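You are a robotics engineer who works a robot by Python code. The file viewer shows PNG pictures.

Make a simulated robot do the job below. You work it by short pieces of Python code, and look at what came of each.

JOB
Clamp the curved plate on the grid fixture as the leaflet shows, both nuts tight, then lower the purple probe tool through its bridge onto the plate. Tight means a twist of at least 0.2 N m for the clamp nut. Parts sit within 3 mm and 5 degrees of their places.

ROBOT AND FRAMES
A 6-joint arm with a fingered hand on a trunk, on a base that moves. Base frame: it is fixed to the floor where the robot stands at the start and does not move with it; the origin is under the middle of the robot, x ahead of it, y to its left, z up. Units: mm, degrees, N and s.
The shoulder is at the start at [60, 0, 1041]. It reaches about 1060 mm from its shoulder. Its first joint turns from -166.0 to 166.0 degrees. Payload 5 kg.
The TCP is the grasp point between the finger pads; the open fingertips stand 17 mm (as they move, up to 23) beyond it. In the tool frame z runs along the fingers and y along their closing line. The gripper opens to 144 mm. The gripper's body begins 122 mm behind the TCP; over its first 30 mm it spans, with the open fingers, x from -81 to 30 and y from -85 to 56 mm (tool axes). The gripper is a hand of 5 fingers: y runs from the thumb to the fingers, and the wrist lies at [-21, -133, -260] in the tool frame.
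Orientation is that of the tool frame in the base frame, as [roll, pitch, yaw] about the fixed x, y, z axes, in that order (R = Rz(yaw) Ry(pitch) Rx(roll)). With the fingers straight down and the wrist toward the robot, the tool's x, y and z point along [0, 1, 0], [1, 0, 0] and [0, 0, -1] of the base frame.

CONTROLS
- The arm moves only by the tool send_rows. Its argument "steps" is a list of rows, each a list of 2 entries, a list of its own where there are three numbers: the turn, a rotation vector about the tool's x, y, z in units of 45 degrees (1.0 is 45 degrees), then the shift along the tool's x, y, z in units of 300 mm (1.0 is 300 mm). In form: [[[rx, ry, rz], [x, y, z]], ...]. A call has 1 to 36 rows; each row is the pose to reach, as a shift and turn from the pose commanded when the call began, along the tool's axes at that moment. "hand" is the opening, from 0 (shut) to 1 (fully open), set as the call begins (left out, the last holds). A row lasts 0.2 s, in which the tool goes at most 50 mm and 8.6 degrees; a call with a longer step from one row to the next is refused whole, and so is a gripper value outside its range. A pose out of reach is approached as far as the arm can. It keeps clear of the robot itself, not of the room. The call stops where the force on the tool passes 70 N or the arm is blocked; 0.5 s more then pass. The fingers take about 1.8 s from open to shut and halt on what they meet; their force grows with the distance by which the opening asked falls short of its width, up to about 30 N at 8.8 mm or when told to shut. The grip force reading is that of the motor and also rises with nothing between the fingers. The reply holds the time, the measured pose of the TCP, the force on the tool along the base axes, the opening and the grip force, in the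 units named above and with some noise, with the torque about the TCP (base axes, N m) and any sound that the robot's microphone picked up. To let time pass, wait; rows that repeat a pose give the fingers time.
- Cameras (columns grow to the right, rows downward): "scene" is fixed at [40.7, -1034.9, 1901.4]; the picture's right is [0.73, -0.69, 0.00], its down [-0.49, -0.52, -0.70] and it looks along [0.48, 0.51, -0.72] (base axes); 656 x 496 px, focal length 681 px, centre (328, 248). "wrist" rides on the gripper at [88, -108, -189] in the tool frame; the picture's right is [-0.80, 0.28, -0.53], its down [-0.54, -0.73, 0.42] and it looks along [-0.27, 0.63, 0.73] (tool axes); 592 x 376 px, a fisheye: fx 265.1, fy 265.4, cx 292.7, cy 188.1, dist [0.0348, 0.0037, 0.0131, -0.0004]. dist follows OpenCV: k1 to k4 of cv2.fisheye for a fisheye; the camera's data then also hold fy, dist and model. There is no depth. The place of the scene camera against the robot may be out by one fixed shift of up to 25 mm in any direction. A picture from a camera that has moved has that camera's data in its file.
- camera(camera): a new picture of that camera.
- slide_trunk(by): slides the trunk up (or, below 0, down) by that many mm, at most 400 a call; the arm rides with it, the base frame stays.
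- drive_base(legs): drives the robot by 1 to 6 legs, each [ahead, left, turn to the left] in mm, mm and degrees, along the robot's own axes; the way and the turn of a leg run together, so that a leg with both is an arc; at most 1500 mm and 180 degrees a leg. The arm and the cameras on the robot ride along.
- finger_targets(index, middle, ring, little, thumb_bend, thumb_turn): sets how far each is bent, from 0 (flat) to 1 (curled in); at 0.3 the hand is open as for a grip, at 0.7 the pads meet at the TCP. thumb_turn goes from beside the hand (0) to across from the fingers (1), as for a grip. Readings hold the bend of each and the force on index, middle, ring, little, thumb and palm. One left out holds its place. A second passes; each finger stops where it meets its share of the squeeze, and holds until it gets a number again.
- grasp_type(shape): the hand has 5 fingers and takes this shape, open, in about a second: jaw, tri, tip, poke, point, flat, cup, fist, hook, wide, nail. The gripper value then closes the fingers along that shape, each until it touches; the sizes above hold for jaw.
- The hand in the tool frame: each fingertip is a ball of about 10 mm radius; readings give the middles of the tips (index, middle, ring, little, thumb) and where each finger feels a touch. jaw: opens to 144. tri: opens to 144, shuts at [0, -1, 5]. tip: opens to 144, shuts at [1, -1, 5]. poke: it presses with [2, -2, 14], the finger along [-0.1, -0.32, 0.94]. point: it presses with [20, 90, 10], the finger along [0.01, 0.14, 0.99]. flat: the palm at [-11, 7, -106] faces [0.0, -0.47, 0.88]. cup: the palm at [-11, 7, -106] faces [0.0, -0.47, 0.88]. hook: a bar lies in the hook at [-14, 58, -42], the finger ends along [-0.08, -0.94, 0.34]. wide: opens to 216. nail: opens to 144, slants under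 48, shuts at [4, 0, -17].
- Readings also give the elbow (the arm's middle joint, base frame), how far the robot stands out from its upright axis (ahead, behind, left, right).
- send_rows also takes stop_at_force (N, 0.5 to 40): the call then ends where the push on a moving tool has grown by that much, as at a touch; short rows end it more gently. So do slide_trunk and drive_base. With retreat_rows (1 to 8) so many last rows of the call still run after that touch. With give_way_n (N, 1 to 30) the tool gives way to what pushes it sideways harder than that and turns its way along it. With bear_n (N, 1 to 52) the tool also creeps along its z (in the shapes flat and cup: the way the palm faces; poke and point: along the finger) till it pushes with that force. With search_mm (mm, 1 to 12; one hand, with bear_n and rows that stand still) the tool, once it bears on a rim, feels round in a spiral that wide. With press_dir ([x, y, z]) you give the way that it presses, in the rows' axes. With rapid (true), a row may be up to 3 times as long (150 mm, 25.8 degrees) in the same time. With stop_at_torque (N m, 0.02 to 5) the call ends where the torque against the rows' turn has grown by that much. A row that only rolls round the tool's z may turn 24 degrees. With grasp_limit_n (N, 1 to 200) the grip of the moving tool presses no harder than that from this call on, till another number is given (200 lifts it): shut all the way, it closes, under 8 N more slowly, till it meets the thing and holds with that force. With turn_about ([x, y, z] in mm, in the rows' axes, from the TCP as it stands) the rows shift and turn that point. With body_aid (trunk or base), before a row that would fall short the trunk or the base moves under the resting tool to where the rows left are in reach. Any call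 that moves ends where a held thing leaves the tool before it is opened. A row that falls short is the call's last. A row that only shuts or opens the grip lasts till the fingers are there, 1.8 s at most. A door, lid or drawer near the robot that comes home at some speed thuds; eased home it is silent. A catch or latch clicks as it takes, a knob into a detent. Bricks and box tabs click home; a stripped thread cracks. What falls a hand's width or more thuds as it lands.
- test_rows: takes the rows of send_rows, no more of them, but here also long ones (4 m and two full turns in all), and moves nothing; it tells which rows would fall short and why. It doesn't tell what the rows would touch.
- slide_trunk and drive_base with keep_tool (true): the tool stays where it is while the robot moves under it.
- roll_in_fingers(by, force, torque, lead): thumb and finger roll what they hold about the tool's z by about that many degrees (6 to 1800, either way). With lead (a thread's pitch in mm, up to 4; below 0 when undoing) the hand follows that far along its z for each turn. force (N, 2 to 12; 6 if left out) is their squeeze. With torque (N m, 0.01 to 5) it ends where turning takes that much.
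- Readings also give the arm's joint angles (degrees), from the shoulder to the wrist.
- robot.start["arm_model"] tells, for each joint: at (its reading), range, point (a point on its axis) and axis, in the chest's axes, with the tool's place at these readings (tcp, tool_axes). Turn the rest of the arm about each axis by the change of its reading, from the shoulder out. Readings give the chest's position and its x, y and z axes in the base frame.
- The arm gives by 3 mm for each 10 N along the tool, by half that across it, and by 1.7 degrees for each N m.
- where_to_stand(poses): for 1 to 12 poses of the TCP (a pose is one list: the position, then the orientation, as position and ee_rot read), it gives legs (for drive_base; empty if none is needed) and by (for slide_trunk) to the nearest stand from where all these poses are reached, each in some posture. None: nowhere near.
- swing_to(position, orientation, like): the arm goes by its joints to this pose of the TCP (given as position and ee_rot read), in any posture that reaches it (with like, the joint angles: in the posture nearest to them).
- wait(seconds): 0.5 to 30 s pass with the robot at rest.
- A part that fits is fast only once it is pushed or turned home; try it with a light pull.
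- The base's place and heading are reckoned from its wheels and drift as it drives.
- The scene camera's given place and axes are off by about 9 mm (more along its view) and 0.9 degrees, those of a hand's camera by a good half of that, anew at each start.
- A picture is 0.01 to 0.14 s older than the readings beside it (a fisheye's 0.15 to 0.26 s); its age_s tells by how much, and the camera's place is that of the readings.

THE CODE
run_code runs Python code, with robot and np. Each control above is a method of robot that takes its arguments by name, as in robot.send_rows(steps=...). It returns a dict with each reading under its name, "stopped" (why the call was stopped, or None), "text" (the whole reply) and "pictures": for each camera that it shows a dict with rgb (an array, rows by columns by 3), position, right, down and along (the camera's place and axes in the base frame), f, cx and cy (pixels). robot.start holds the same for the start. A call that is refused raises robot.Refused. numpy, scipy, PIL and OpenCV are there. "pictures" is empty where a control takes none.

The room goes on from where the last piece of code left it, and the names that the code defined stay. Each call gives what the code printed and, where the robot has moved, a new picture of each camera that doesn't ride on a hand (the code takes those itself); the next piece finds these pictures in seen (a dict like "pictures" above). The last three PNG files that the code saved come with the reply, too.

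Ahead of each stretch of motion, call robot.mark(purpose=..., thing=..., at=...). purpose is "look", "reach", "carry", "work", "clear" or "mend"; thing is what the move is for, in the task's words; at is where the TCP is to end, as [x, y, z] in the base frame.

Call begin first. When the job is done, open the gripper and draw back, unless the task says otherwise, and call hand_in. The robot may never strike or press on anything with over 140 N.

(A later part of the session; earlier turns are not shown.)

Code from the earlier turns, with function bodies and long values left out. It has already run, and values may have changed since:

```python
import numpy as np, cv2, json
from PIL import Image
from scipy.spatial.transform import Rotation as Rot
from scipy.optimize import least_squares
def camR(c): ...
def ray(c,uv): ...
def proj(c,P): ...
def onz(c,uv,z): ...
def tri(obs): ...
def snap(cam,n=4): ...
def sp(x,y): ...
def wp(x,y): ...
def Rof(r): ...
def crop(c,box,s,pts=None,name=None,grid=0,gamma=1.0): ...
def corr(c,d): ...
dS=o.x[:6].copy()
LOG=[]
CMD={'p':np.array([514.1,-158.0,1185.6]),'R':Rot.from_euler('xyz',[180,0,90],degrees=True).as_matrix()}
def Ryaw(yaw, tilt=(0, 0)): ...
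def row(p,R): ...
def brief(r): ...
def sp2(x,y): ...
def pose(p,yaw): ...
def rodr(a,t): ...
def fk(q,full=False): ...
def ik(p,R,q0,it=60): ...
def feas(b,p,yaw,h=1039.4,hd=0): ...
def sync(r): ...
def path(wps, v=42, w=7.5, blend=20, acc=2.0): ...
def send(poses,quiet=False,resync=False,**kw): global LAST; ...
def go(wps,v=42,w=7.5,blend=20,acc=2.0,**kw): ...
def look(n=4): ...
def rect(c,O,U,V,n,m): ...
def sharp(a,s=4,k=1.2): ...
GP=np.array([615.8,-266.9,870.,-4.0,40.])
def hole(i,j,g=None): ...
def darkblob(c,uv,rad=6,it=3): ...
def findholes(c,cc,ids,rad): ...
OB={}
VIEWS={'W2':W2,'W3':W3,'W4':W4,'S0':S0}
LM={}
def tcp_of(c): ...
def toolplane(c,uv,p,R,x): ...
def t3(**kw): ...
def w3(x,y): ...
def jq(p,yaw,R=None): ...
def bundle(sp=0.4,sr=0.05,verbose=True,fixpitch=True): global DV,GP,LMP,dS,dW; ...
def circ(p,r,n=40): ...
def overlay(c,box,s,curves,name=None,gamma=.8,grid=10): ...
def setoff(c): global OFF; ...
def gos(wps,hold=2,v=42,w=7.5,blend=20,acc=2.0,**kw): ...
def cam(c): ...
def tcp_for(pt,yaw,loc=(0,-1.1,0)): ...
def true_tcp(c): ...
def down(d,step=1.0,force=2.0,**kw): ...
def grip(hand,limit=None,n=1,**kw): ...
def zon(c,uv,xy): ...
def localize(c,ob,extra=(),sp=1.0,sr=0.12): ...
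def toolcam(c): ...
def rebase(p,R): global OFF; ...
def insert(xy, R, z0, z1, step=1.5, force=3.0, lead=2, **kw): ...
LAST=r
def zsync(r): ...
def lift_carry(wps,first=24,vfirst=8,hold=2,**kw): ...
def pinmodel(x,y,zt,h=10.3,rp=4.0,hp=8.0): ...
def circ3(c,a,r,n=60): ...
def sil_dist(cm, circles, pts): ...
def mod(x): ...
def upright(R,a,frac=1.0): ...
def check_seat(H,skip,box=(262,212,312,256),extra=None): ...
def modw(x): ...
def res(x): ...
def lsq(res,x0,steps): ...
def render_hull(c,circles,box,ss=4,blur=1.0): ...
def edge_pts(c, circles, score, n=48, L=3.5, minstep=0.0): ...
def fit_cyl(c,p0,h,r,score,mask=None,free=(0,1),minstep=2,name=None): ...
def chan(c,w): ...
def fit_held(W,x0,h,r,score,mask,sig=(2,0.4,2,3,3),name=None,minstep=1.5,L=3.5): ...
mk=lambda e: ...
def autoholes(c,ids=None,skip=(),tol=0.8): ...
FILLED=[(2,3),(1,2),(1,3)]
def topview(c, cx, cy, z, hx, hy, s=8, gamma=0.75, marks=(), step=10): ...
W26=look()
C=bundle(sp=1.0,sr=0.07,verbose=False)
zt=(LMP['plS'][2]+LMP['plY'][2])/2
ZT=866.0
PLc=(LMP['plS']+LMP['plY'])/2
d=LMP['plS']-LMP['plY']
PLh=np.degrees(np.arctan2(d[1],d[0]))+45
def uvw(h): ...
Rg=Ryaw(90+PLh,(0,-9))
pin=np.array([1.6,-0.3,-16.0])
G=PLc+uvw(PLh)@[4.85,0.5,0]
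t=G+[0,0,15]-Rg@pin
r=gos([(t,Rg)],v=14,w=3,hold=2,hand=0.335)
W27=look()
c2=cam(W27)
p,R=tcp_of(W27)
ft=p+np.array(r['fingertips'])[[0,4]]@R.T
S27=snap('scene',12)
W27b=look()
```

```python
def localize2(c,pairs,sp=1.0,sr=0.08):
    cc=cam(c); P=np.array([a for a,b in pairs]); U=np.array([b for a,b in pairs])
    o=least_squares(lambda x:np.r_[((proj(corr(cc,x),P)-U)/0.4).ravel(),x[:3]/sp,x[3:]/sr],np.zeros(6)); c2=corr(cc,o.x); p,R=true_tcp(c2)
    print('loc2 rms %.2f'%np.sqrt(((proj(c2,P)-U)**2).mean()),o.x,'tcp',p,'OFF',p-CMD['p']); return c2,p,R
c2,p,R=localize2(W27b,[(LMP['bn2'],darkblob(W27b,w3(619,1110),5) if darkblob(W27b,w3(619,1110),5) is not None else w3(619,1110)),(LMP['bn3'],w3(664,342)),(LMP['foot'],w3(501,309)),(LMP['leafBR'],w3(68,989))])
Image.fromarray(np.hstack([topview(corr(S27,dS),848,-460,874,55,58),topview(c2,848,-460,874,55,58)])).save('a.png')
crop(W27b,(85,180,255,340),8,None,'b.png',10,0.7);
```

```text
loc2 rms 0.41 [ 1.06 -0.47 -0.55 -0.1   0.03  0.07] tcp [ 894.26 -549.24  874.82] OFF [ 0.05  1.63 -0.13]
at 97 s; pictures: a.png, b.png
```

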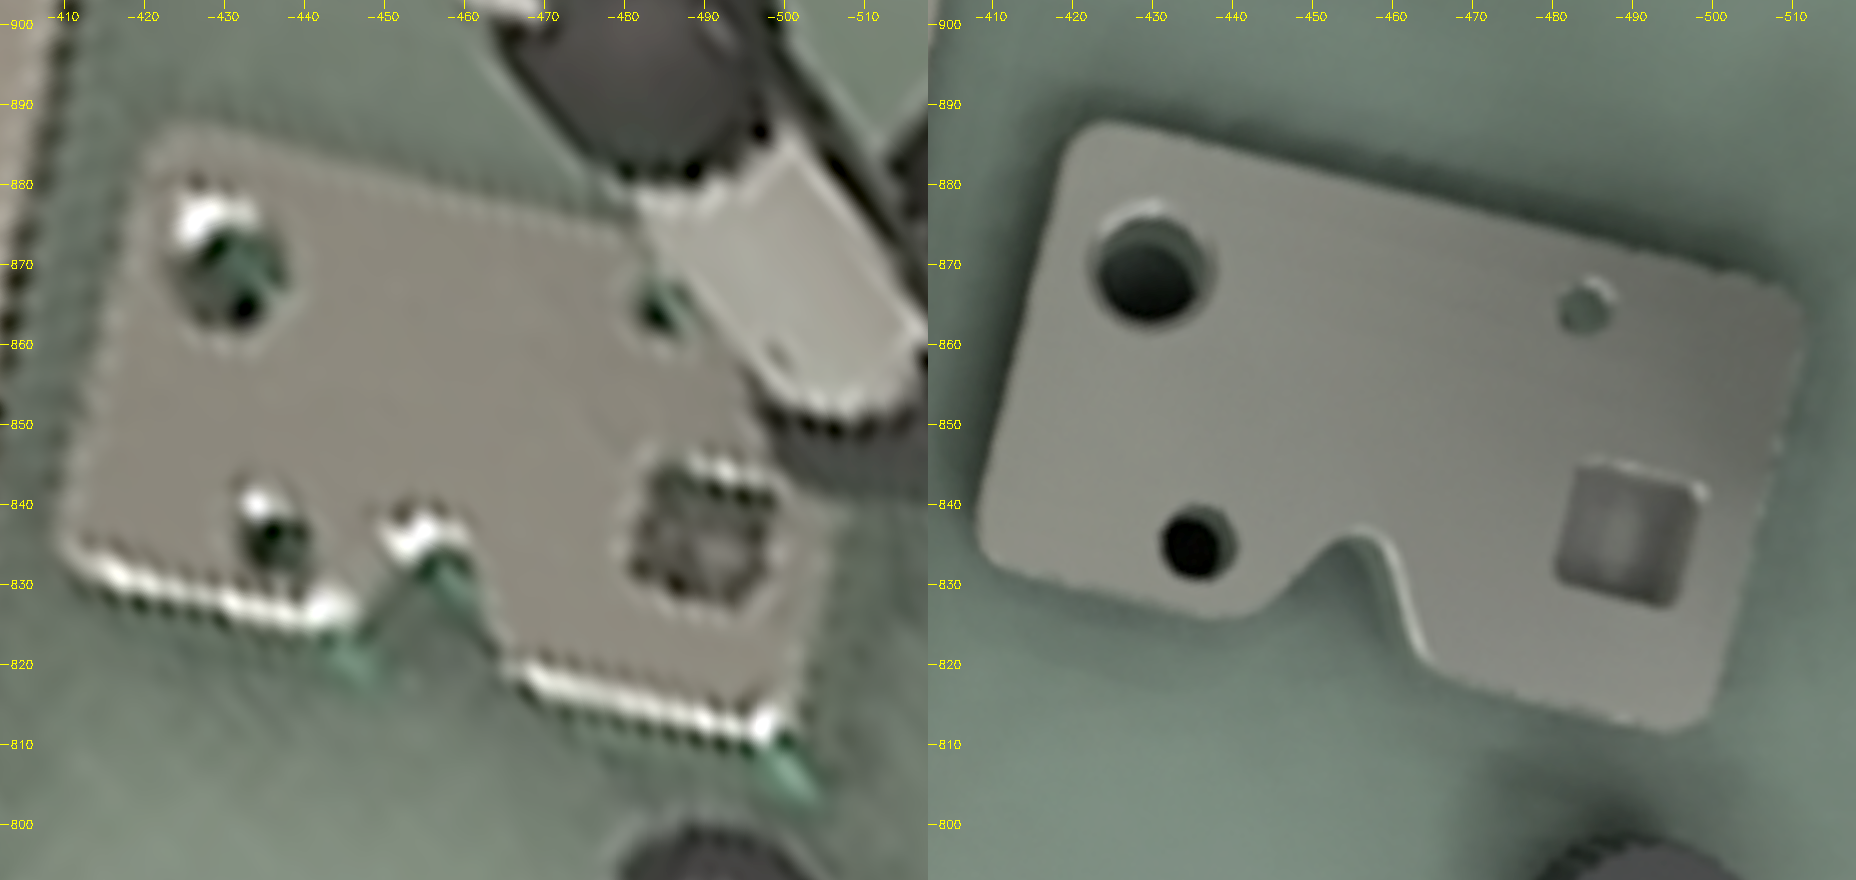

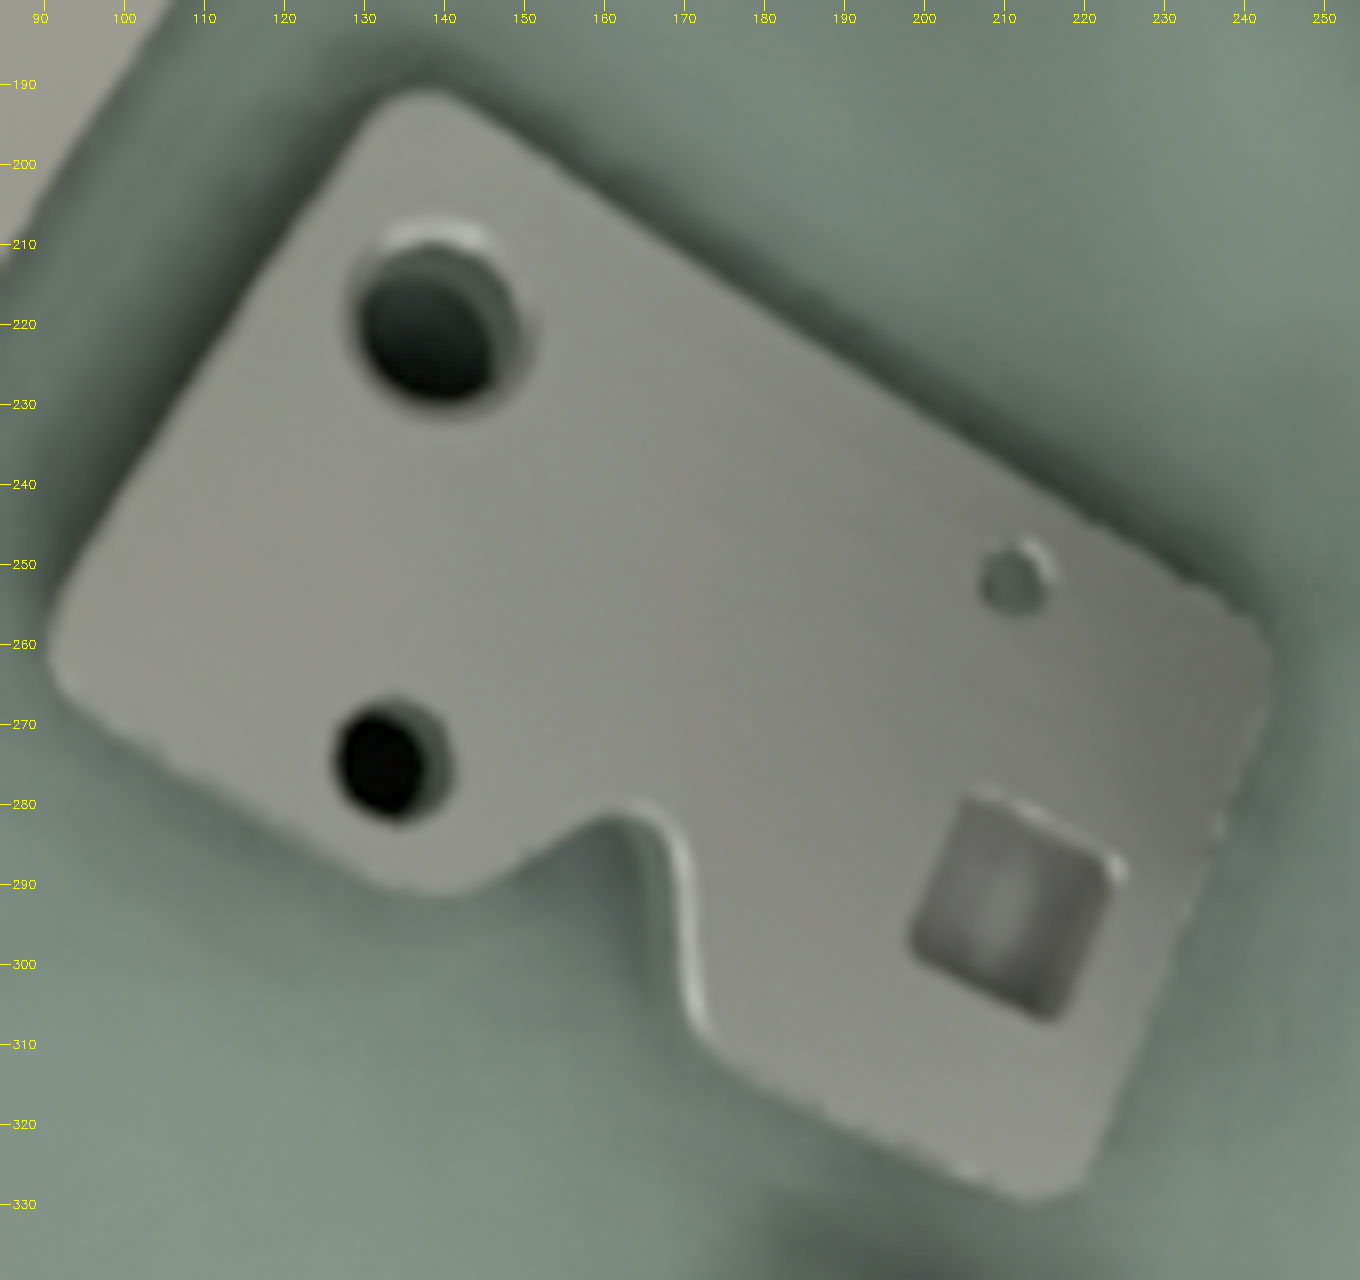

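```python
rebase(p,R)
hS,hY=onz(c2,[(211.9,251.5),(133.8,274.6)],874); PLc=(hS+hY)/2; d=hS-hY; PLh=np.degrees(np.arctan2(d[1],d[0]))+45; print(PLc,PLh,np.linalg.norm(d))
PF={'S':np.array([20,-20,0.]),'Y':np.array([-20,20,0.])}
for k,uv in [('B',(139.5,219.3)),('Q',(211.2,293.0)),('N',(163.5,280.2))]: PF[k]=(onz(c2,uv,874)[0]-PLc)@uvw(PLh)
print(PF)
robot.mark(purpose='mend',thing='curved plate (it has moved)',at=[854,-464,860])
Rg=Ryaw(90+PLh,(0,-9))
G=PLc+uvw(PLh)@[4.85,PF['N'][1],0]; G[2]=ZT+9.5
t=G+[0,0,14]-Rg@pin; print(t)
ps=path([(p+[-8,12,7],Rg),(t+[3,-6,7],Rg),(t,Rg)],v=16,blend=8); ps+=[ps[-1]]*2
r=send(ps)
W28=look()
crop(W28,(0,0,592,376),3,None,'w.png',20,0.8); crop(W28,(200,160,340,300),9,None,'b.png',10,0.7);
```

```text
[ 849.99 -460.15  874.  ] -13.506286689836138 57.03101083589156
{'S': array([ 20., -20.,   0.]), 'Y': array([-20.,  20.,   0.]), 'B': array([12.07, 34.12,  0.  ]), 'Q': array([ -6.64, -31.63,   0.  ]), 'N': array([-13.99,   1.89,   0.  ])}
[ 854.49 -463.49  873.95]
{'stopped': None, 'time_s': 99.3, 'position': [857.2, -461.8, 874.8], 'ee_rot': [-179.6, 9.0, 76.6], 'contact_force': [0.9, -0.1, -0.2], 'ft_torque': [-0.01, -0.01, 0.03], 'gripper_width': 48.6, 'gripper_force': 0.2, 'finger forces': [0.1, 0.0, 0.1, 0.0, 0.0, 0.1], 'joint angles': [14.0, 15.5, 0.0, 103.5, -23.9, 28.8, 1.9]}
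at 99 s; pictures: scene, w.png, b.png
```

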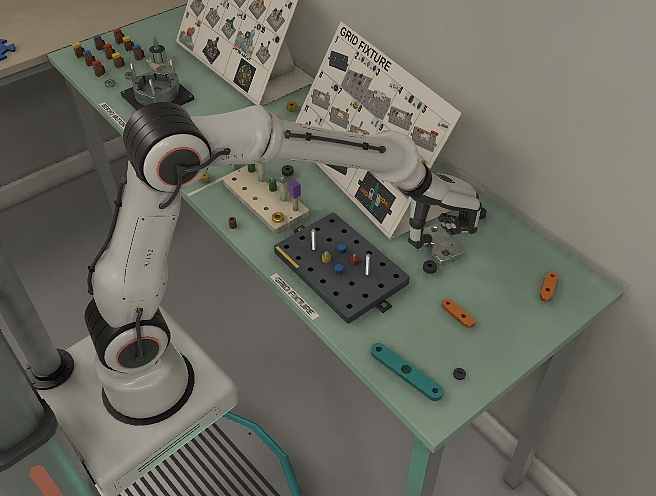

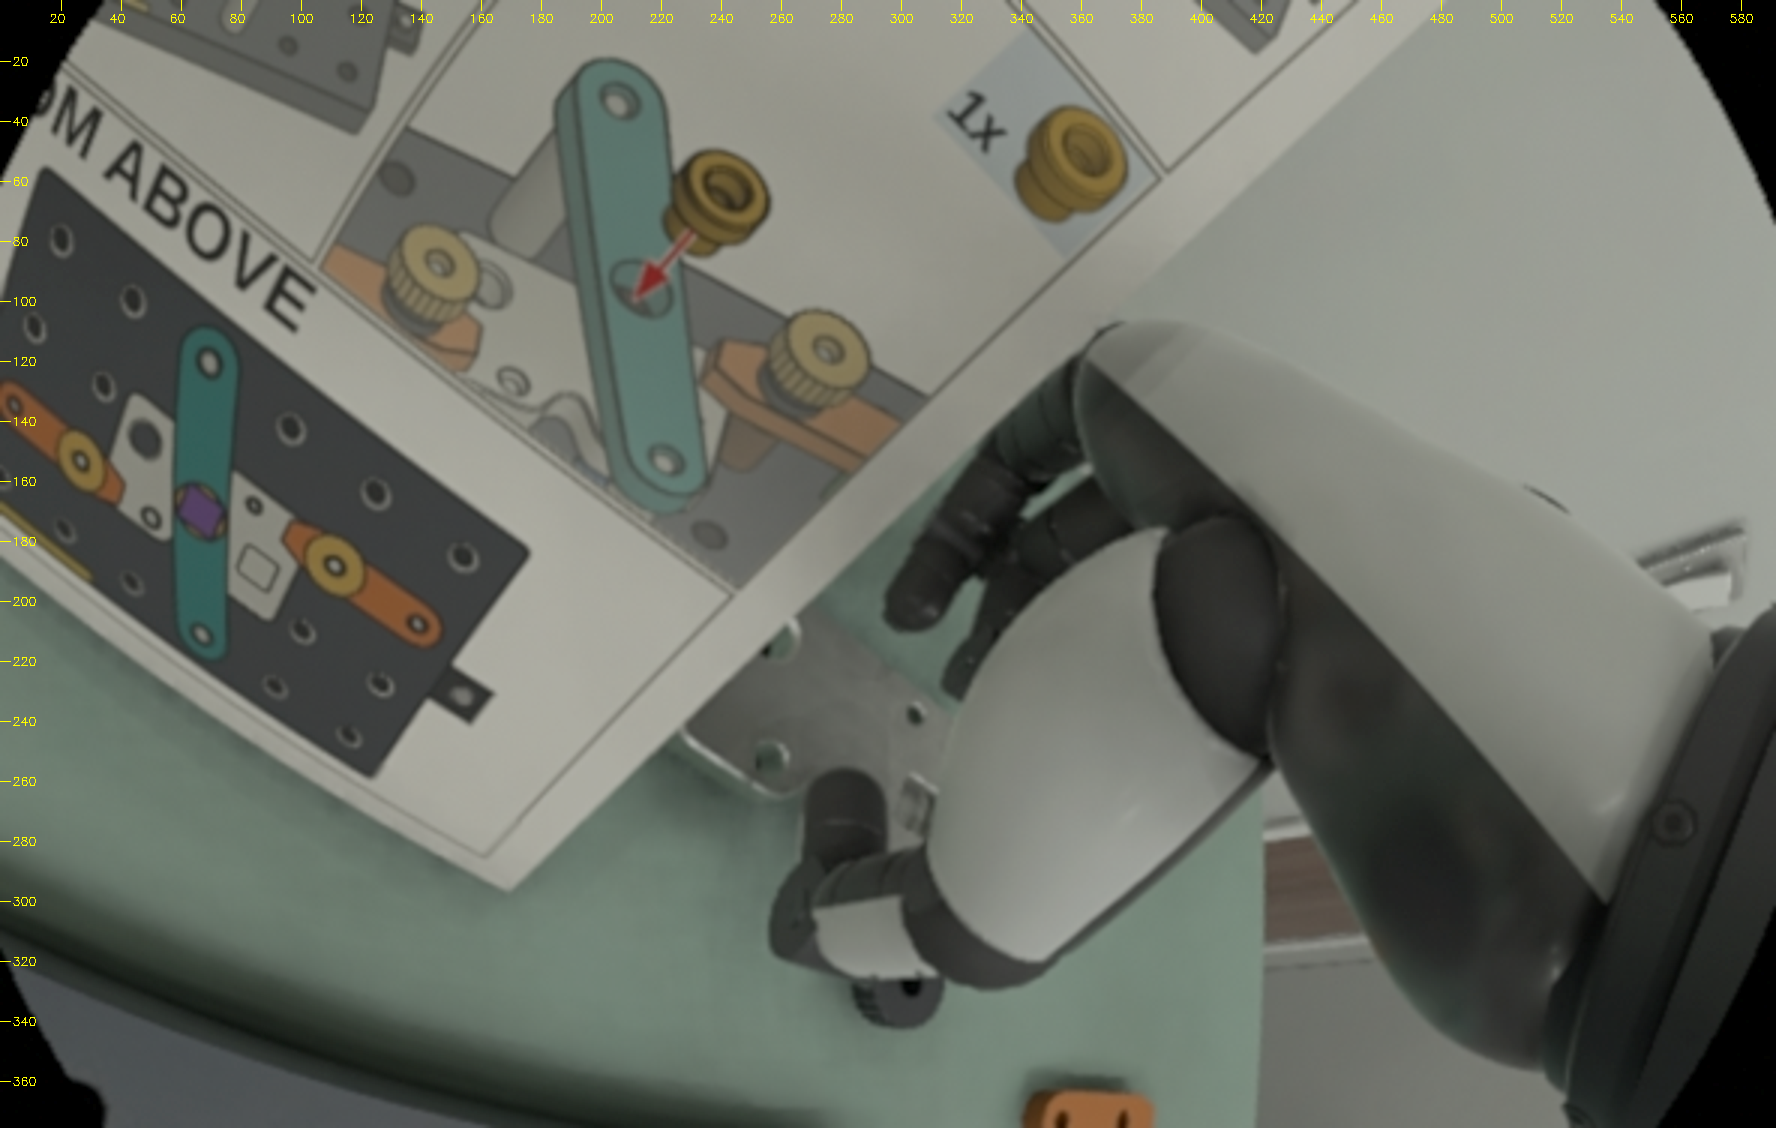

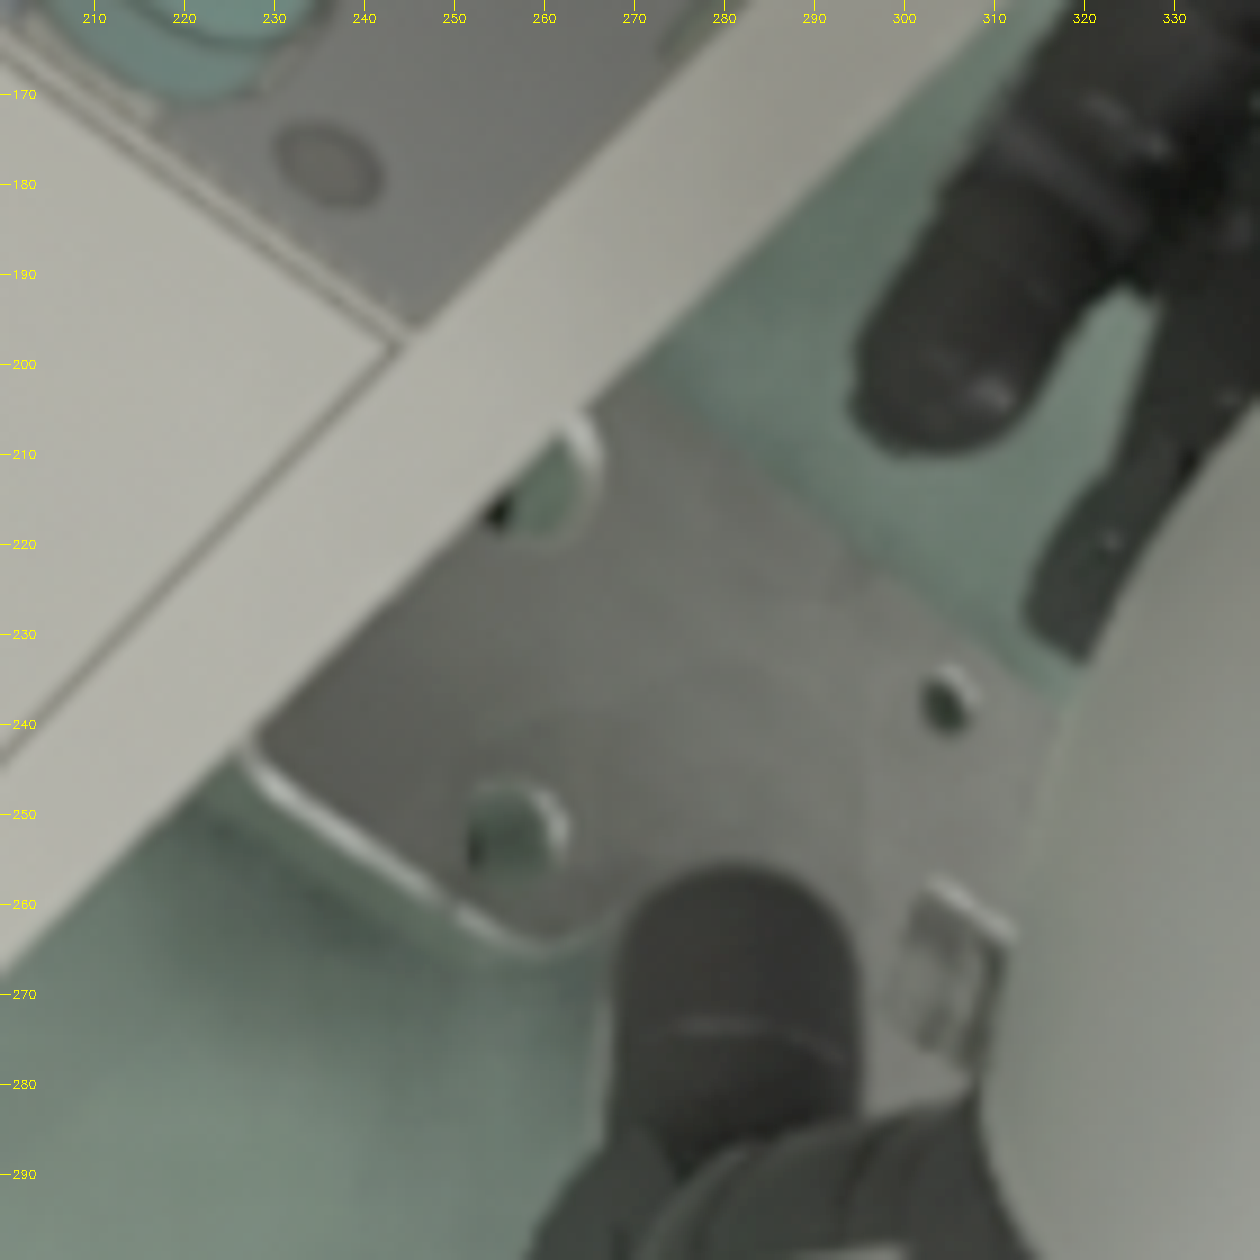

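```python
c2,p,R=localize2(W28,[(hS,(305.0,237.2)),(hY,(257.0,252.0)),(LMP['bn2'],w3(912,986)),(LMP['leafBR'],w3(510,892))])
a,b=onz(c2,[(305.0,237.2),(257.0,252.0)],874); print(a,b,np.linalg.norm(a-b))
ft=p+np.array(LAST['fingertips'])[[0,4]]@R.T
print('tips in plate frame',(ft-(a+b)/2)@uvw(PLh)); print('tip fk',robot.test_rows(steps=[[[0,0,0],[0,0,0]]])['text'])
```

```text
loc2 rms 0.44 [ 0.06 -0.43  1.42  0.01  0.02 -0.  ] tcp [ 857.02 -463.19  873.3 ] OFF [ 2.53  0.3  -0.65]
[ 865.   -484.08  874.  ] [ 835.8  -436.19  874.  ] 56.094147101008794
tips in plate frame [[ 40.73   3.66  14.18]
 [-27.85   2.87  15.94]]
tip fk every row is in reach
fingertips at the last pose, as now bent (base frame): [[889.0, -466.0, 890.0], [850.0, -464.0, 943.0], [840.0, -482.0, 957.0], [835.0, -495.0, 970.0], [822.0, -450.0, 891.0]]
at 99 s; pictures: scene
```

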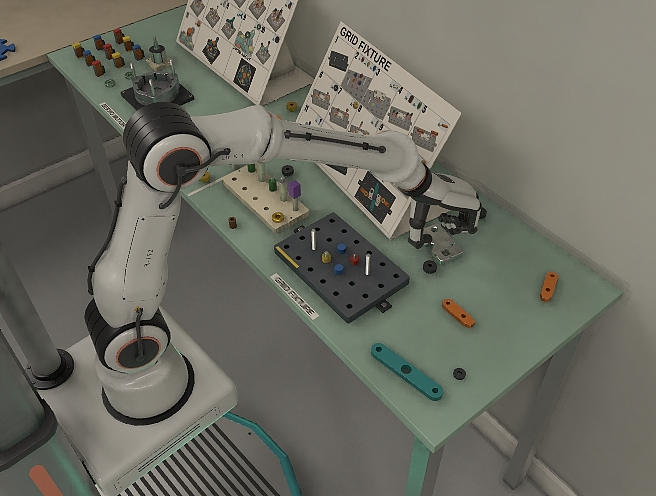

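```python
rebase(p,R)
robot.mark(purpose='reach',thing='curved plate',at=[855,-465,860])
t=p+uvw(PLh)@[-1.8,-2.2,0]
r=insert(t,R,p[2]-4,p[2]-18,1.0,2.5,lead=2)
W29=look(); crop(W29,(200,160,340,300),9,None,'b.png',10,0.7);
```

```text
{'stopped': "stopped in row 16: the force on the tool changed by as much as was asked; the commanded pose now lies on the row's line, as far along as the tool got", 'time_s': 103.3, 'position': [852.5, -464.7, 855.8], 'ee_rot': [-179.5, 9.0, 76.7], 'contact_force': [-0.4, 0.9, -0.2], 'ft_torque': [0.0, 0.04, 0.01], 'gripper_width': 45.3, 'gripper_force': 0.1, 'finger forces': [0.6, 0.0, 0.0, 0.0, 0.2, 0.0], 'joint angles': [14.4, 16.2, 0.0, 105.1, -24.1, 26.1, 3.4]}
tips [2.5, 33.5, -15.7] [2.0, -35.8, -18.3] [[2.1, 24.9, -16.6], None, None, None, None]
at 103 s; pictures: scene, b.png
```

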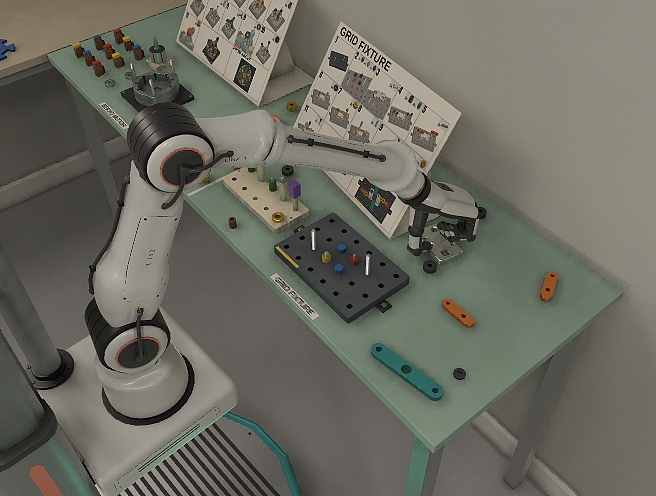

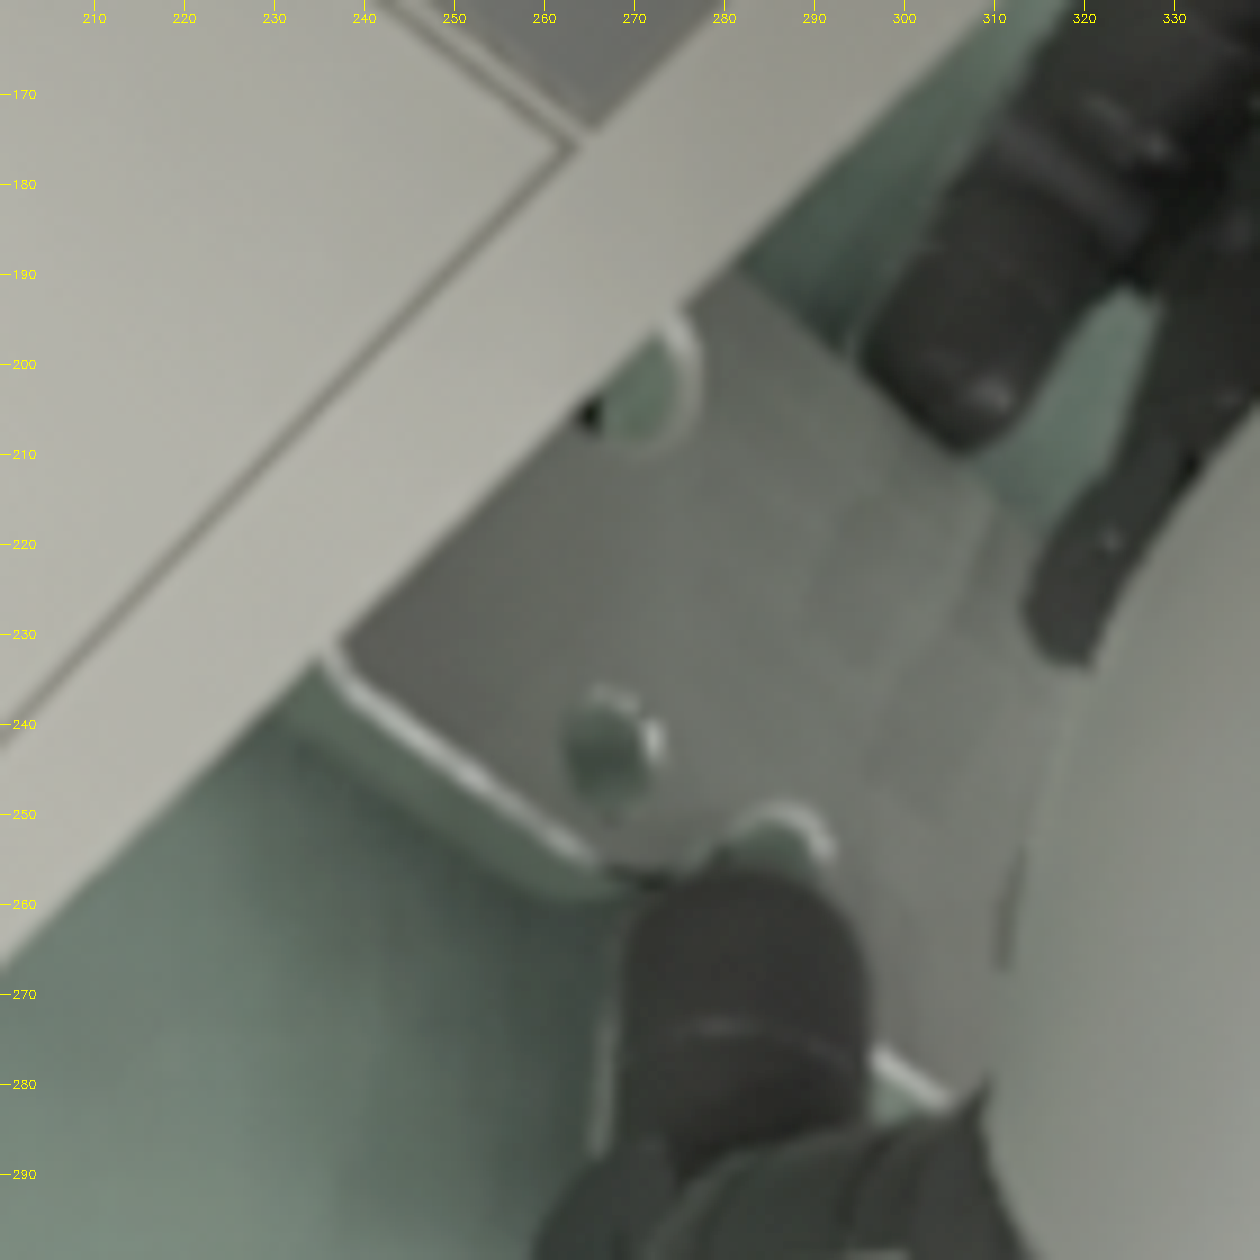

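```python
r=grip(0,25); print(r.get('touch'),r['bend'])
W30=look()
robot.mark(purpose='carry',thing='curved plate',at=[656,-364,884])
p=CMD['p'].copy(); R=CMD['R']
back=uvw(PLh)@[-1,-0.15,0]
ps=[(p+[0,0,2],R),(p+[0,0,6],R),(p+[0,0,12],R),(p+[0,0,19]+2*back,R),(p+[0,0,24]+4*back,R)]; ps+=[ps[-1]]*2
r=send(ps); print(r['text'])
W31=look(); S31=snap('scene',8)
Image.fromarray(np.hstack([crop(W30,(220,170,330,300),8,None,None,10,0.7),crop(W31,(220,170,330,300),8,None,None,10,0.7)])).save('b.png')
crop(S31,(395,190,490,280),10,None,'a.png',10,0.7);
```

```text
{'stopped': None, 'time_s': 104.0, 'position': [852.6, -464.6, 856.2], 'ee_rot': [-179.5, 9.0, 76.7], 'contact_force': [-0.1, 0.6, 0.6], 'ft_torque': [0.05, 0.05, -0.03], 'gripper_width': 43.3, 'gripper_force': 24.7, 'finger forces': [17.4, 0.1, 0.0, 0.1, 20.6, 0.1], 'joint angles': [14.4, 16.2, 0.0, 105.1, -24.1, 26.2, 3.4]}
tips [2.3, 31.6, -17.4] [2.4, -30.8, -18.4]
[[2.1, 25.2, -17.0], None, None, None, [3.5, -25.4, -11.3]] [0.69, 0.95, 0.97, 0.98, 0.48, 1.0]
{'stopped': None, 'time_s': 105.7, 'position': [849.0, -464.2, 881.0], 'ee_rot': [-179.6, 9.0, 76.6], 'contact_force': [-0.2, 0.1, -1.9], 'ft_torque': [0.01, -0.01, 0.02], 'gripper_width': 41.3, 'gripper_force': 25.0, 'finger forces': [21.0, 0.1, 0.0, 0.0, 28.9, 0.0], 'joint angles': [14.4, 14.1, 0.0, 104.4, -23.1, 29.3, 0.5]}
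time_s: 105.7
position: [849.0, -464.2, 881.0]
ee_rot: [-179.6, 9.0, 76.6]
contact_force: [-0.2, 0.1, -1.9]
mean force: [-0.29, 0.21, -1.72]
ft_torque: [0.01, -0.01, 0.02]
gripper_width: 41.3
gripper_force: 25.0
shape: nail
bend: [0.7, 1.0, 1.0, 1.0, 0.48, 1.0]
finger forces: [21.0, 0.1, 0.0, 0.0, 28.9, 0.0]
fingertips: [[2.5, 30.7, -16.7], [-13.4, -4.1, -82.9], [-36.4, -6.2, -93.3], [-52.3, -7.8, -100.6], [2.8, -31.6, -17.3]]
touch: [[0.8, 24.1, -15.3], -, -, -, [3.8, -25.0, -8.7]]
joint angles: [14.4, 14.1, 0.0, 104.4, -23.1, 29.3, 0.5]
elbow: [357.7, -323.7, 1305.5]
joints allow a turn about the tool's z of: [0.0, 0.0]
trunk travel left (down, up): [-380.0, 210.0]
robot x, y, heading: [179.4, -289.3, 0.1]
stands out: [763.0, 319.0, 319.0, 319.0]
chest position: [178.0, -289.5, 970.6]
chest axes: [[1.0, 0.0012, -0.0011], [-0.0012, 1.0, 0.0], [0.0011, 0.0, 1.0]]
at 106 s; pictures: scene, b.png, a.png
```

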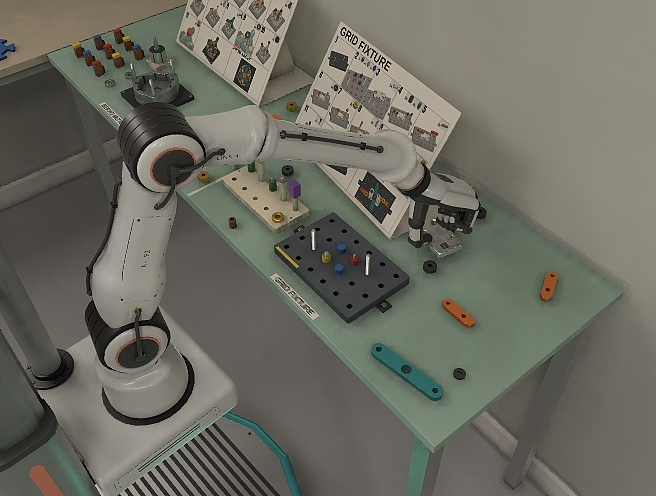

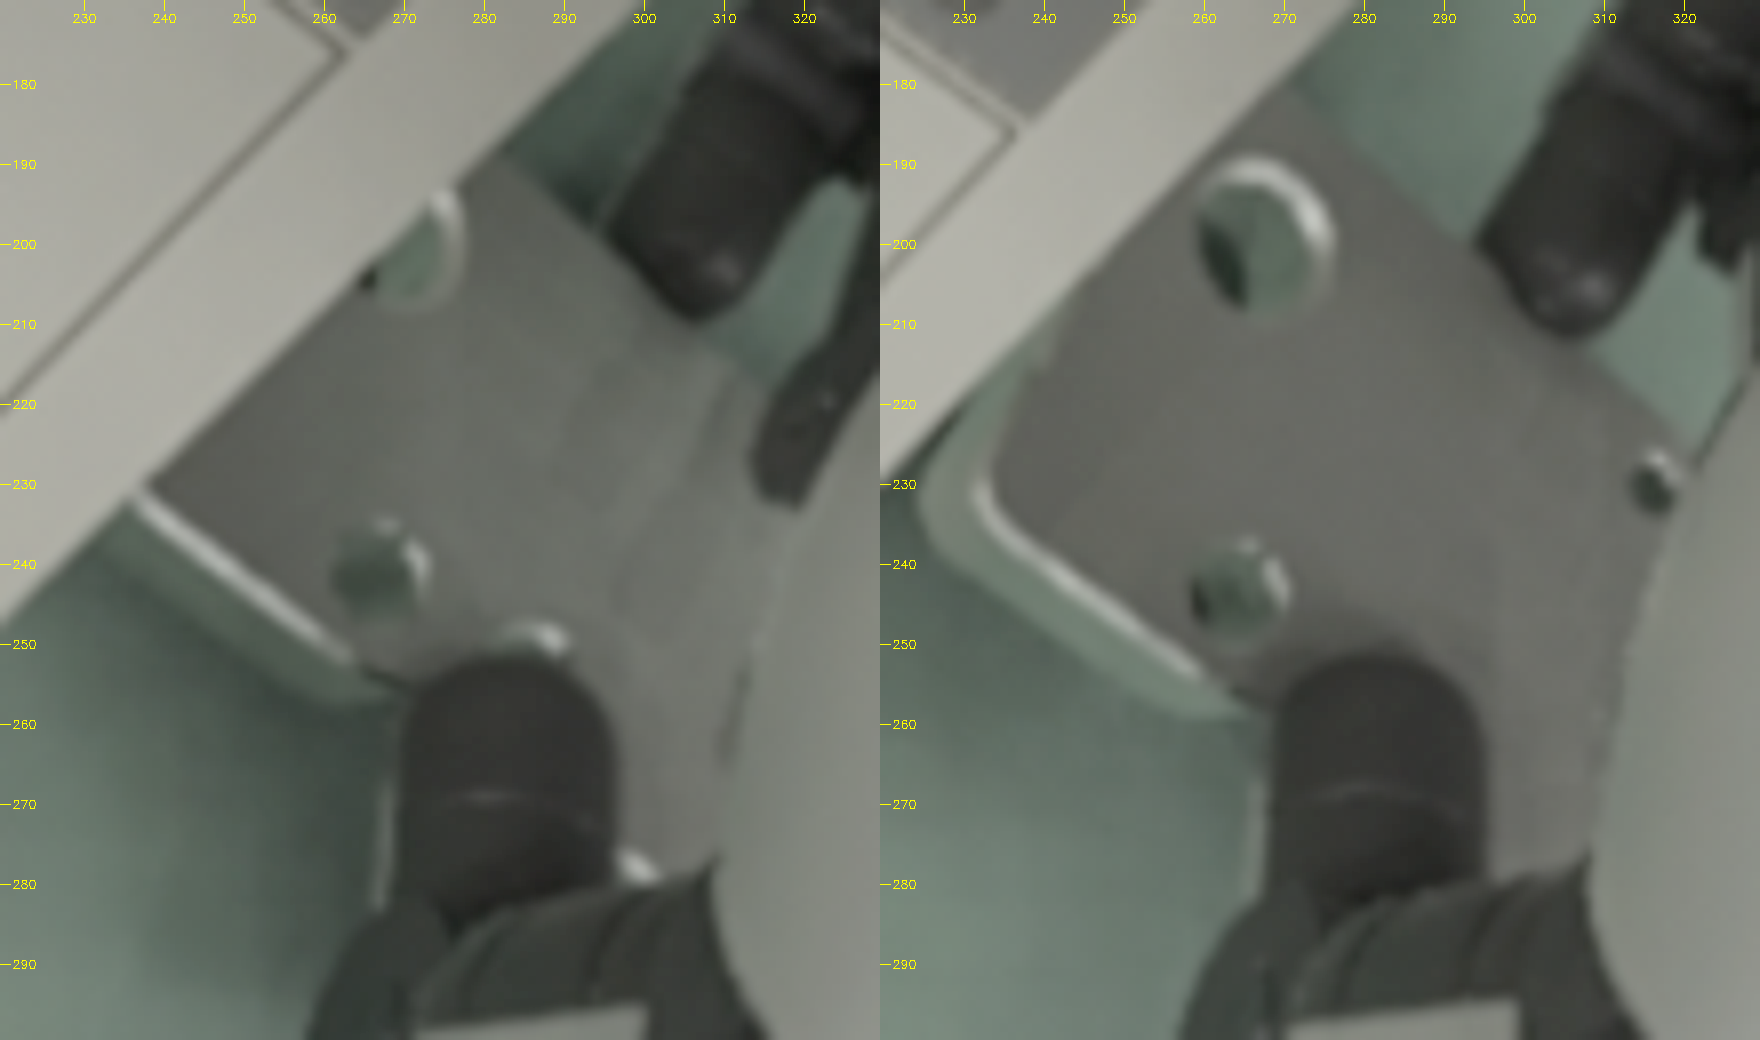

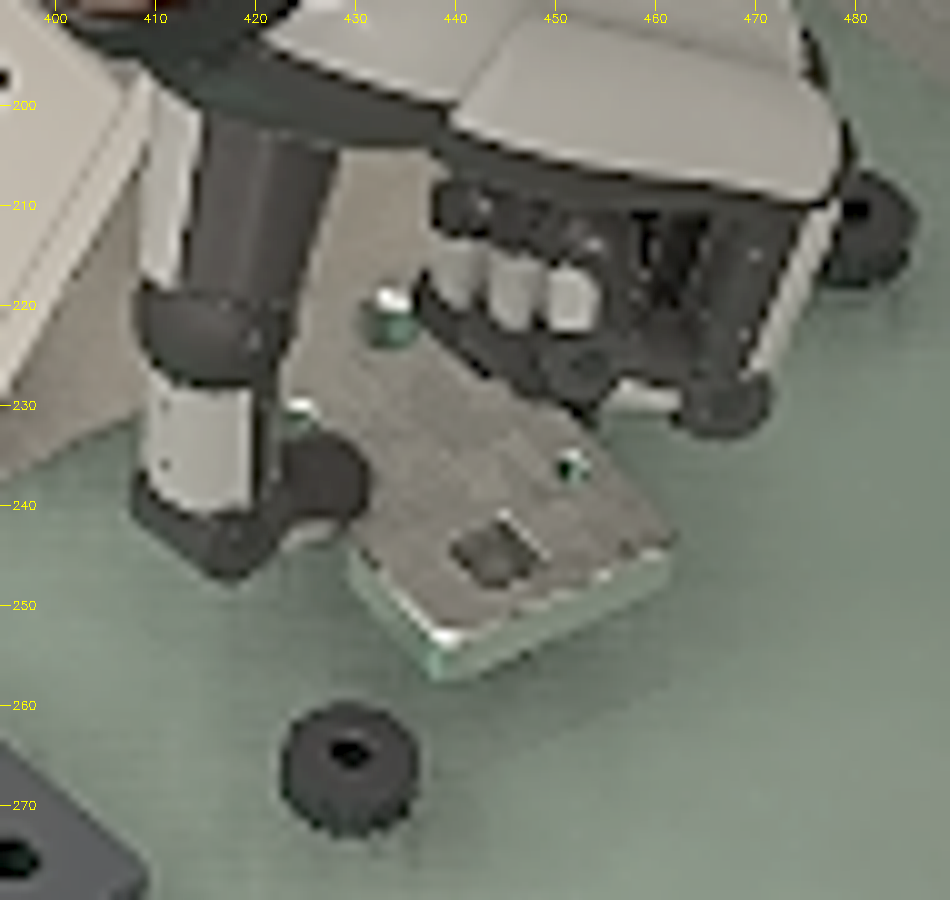

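```python
def fit_plate(c2,obsW,Sc=None,obsS=None,x0=None,wS=0.35):
    def T(x): return x[:3],Rot.from_euler('xyz',x[3:],degrees=True).as_matrix()
    def res(x):
        o,M=T(x); r=[(proj(c2,o+M@PF[k])[0]-uv)/.3 for k,uv in obsW.items()]
        if obsS: r+=[(proj(Sc,o+M@PF[k])[0]-uv)/wS for k,uv in obsS.items()]
        return np.concatenate(r+[x[3:5]/6])
    o_=least_squares(res,x0); sd=np.sqrt(np.diag(np.linalg.inv(o_.jac.T@o_.jac))); print('plate',o_.x,'+-',sd,'res',o_.fun); return T(o_.x)
c2,p,R=localize2(W31,[(LMP['bn2'],darkblob(W31,proj(cam(W31),LMP['bn2'])[0],5) if darkblob(W31,proj(cam(W31),LMP['bn2'])[0],5) is not None else proj(cam(W31),LMP['bn2'])[0])])
oW={'B':(267.7,199.2),'Y':(264.9,243.7),'S':(316.3,229.9)}; oS={'B':(433.5,221.3),'S':(451.7,236.1),'Q':(444.2,244.6)}
o,M=fit_plate(c2,oW,corr(S31,dS),oS,np.array([845,-460,897,0,0,-13.5]))
print('in tool',(o-p)@R,np.degrees(Rot.from_matrix(R.T@M@Ryaw(90)).as_rotvec()))
PLo,PLM=(o-p)@R,R.T@M
```

```text
loc2 rms 0.00 [0. 0. 0. 0. 0. 0.] tcp [ 849.4  -463.09  880.51] OFF [-1.33  1.47  0.71]
plate [ 846.14 -457.45  896.33   -0.58   -2.79  -14.73] +- [0.24 0.27 0.4  0.58 0.82 0.32] res [ 0.37  0.77  0.06 -0.66  0.11 -0.67 -0.7   0.46 -0.47  0.27 -0.79  0.42 -0.1  -0.47]
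in tool [  2.22  -4.57 -16.33] [-3.03  8.32  1.65]
at 106 s; pictures: none, as the robot has not moved
```

```python
rebase(p,R)
GC=hole(1.5,2.5); Mg=uvw(GP[3])
def tcp_for_part(o_t,M_t,lo,lM):
    R=M_t@lM.T; return np.array(o_t)-R@lo,R
t,Rt=tcp_for_part(GC+[0,0,39],Mg,PLo,PLM); print(t,jq(t,0,Rt))
r=gos([([790,-468,915],R),([740,-450,945],Rt),([t[0],t[1],945],Rt),(t,Rt)],v=24,w=4,blend=22,hold=2); print(r.get('touch'))
W32=look(); S32=snap('scene',8)
o=autoholes(W32,skip=FILLED); c2,p,R=localize(W32,o)
pred=[p+R@(PLo+PLM@PF[k]) for k in 'BYSQ']
crop(W32,(170,140,380,320),7,list(o.values())+list(proj(c2,pred)),'b.png',10,0.7)
crop(S32,(295,200,390,290),12,proj(corr(S32,dS),pred),'a.png',10,0.7);
```

```text
[ 662.4  -368.28  903.34] (array([ 10.58, -17.89, 134.57, -12.83,  33.33, -16.39]), np.float64(0.0))
{'stopped': None, 'time_s': 109.2, 'position': [661.1, -367.3, 904.9], 'ee_rot': [-176.9, 8.2, 87.7], 'contact_force': [-0.1, 0.3, -1.0], 'ft_torque': [0.0, 0.0, 0.01], 'gripper_width': 41.5, 'gripper_force': 24.7, 'finger forces': [22.4, 0.0, 0.1, 0.0, 37.1, 0.0], 'joint angles': [10.4, -18.4, 0.0, 134.6, -13.2, 33.8, -16.0]}
[[2.4, 24.9, -14.8], None, None, None, [4.9, -24.7, -8.9]]
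loc n 12 rms 0.11 corr [-0.13 -1.21  0.13 -0.05 -0.02 -0.03] tcp [ 661.8  -366.82  904.31] OFF [-0.6   1.47  0.97] rot [ 0.01 -0.04  0.13]
at 109 s; pictures: scene, b.png, a.png
```

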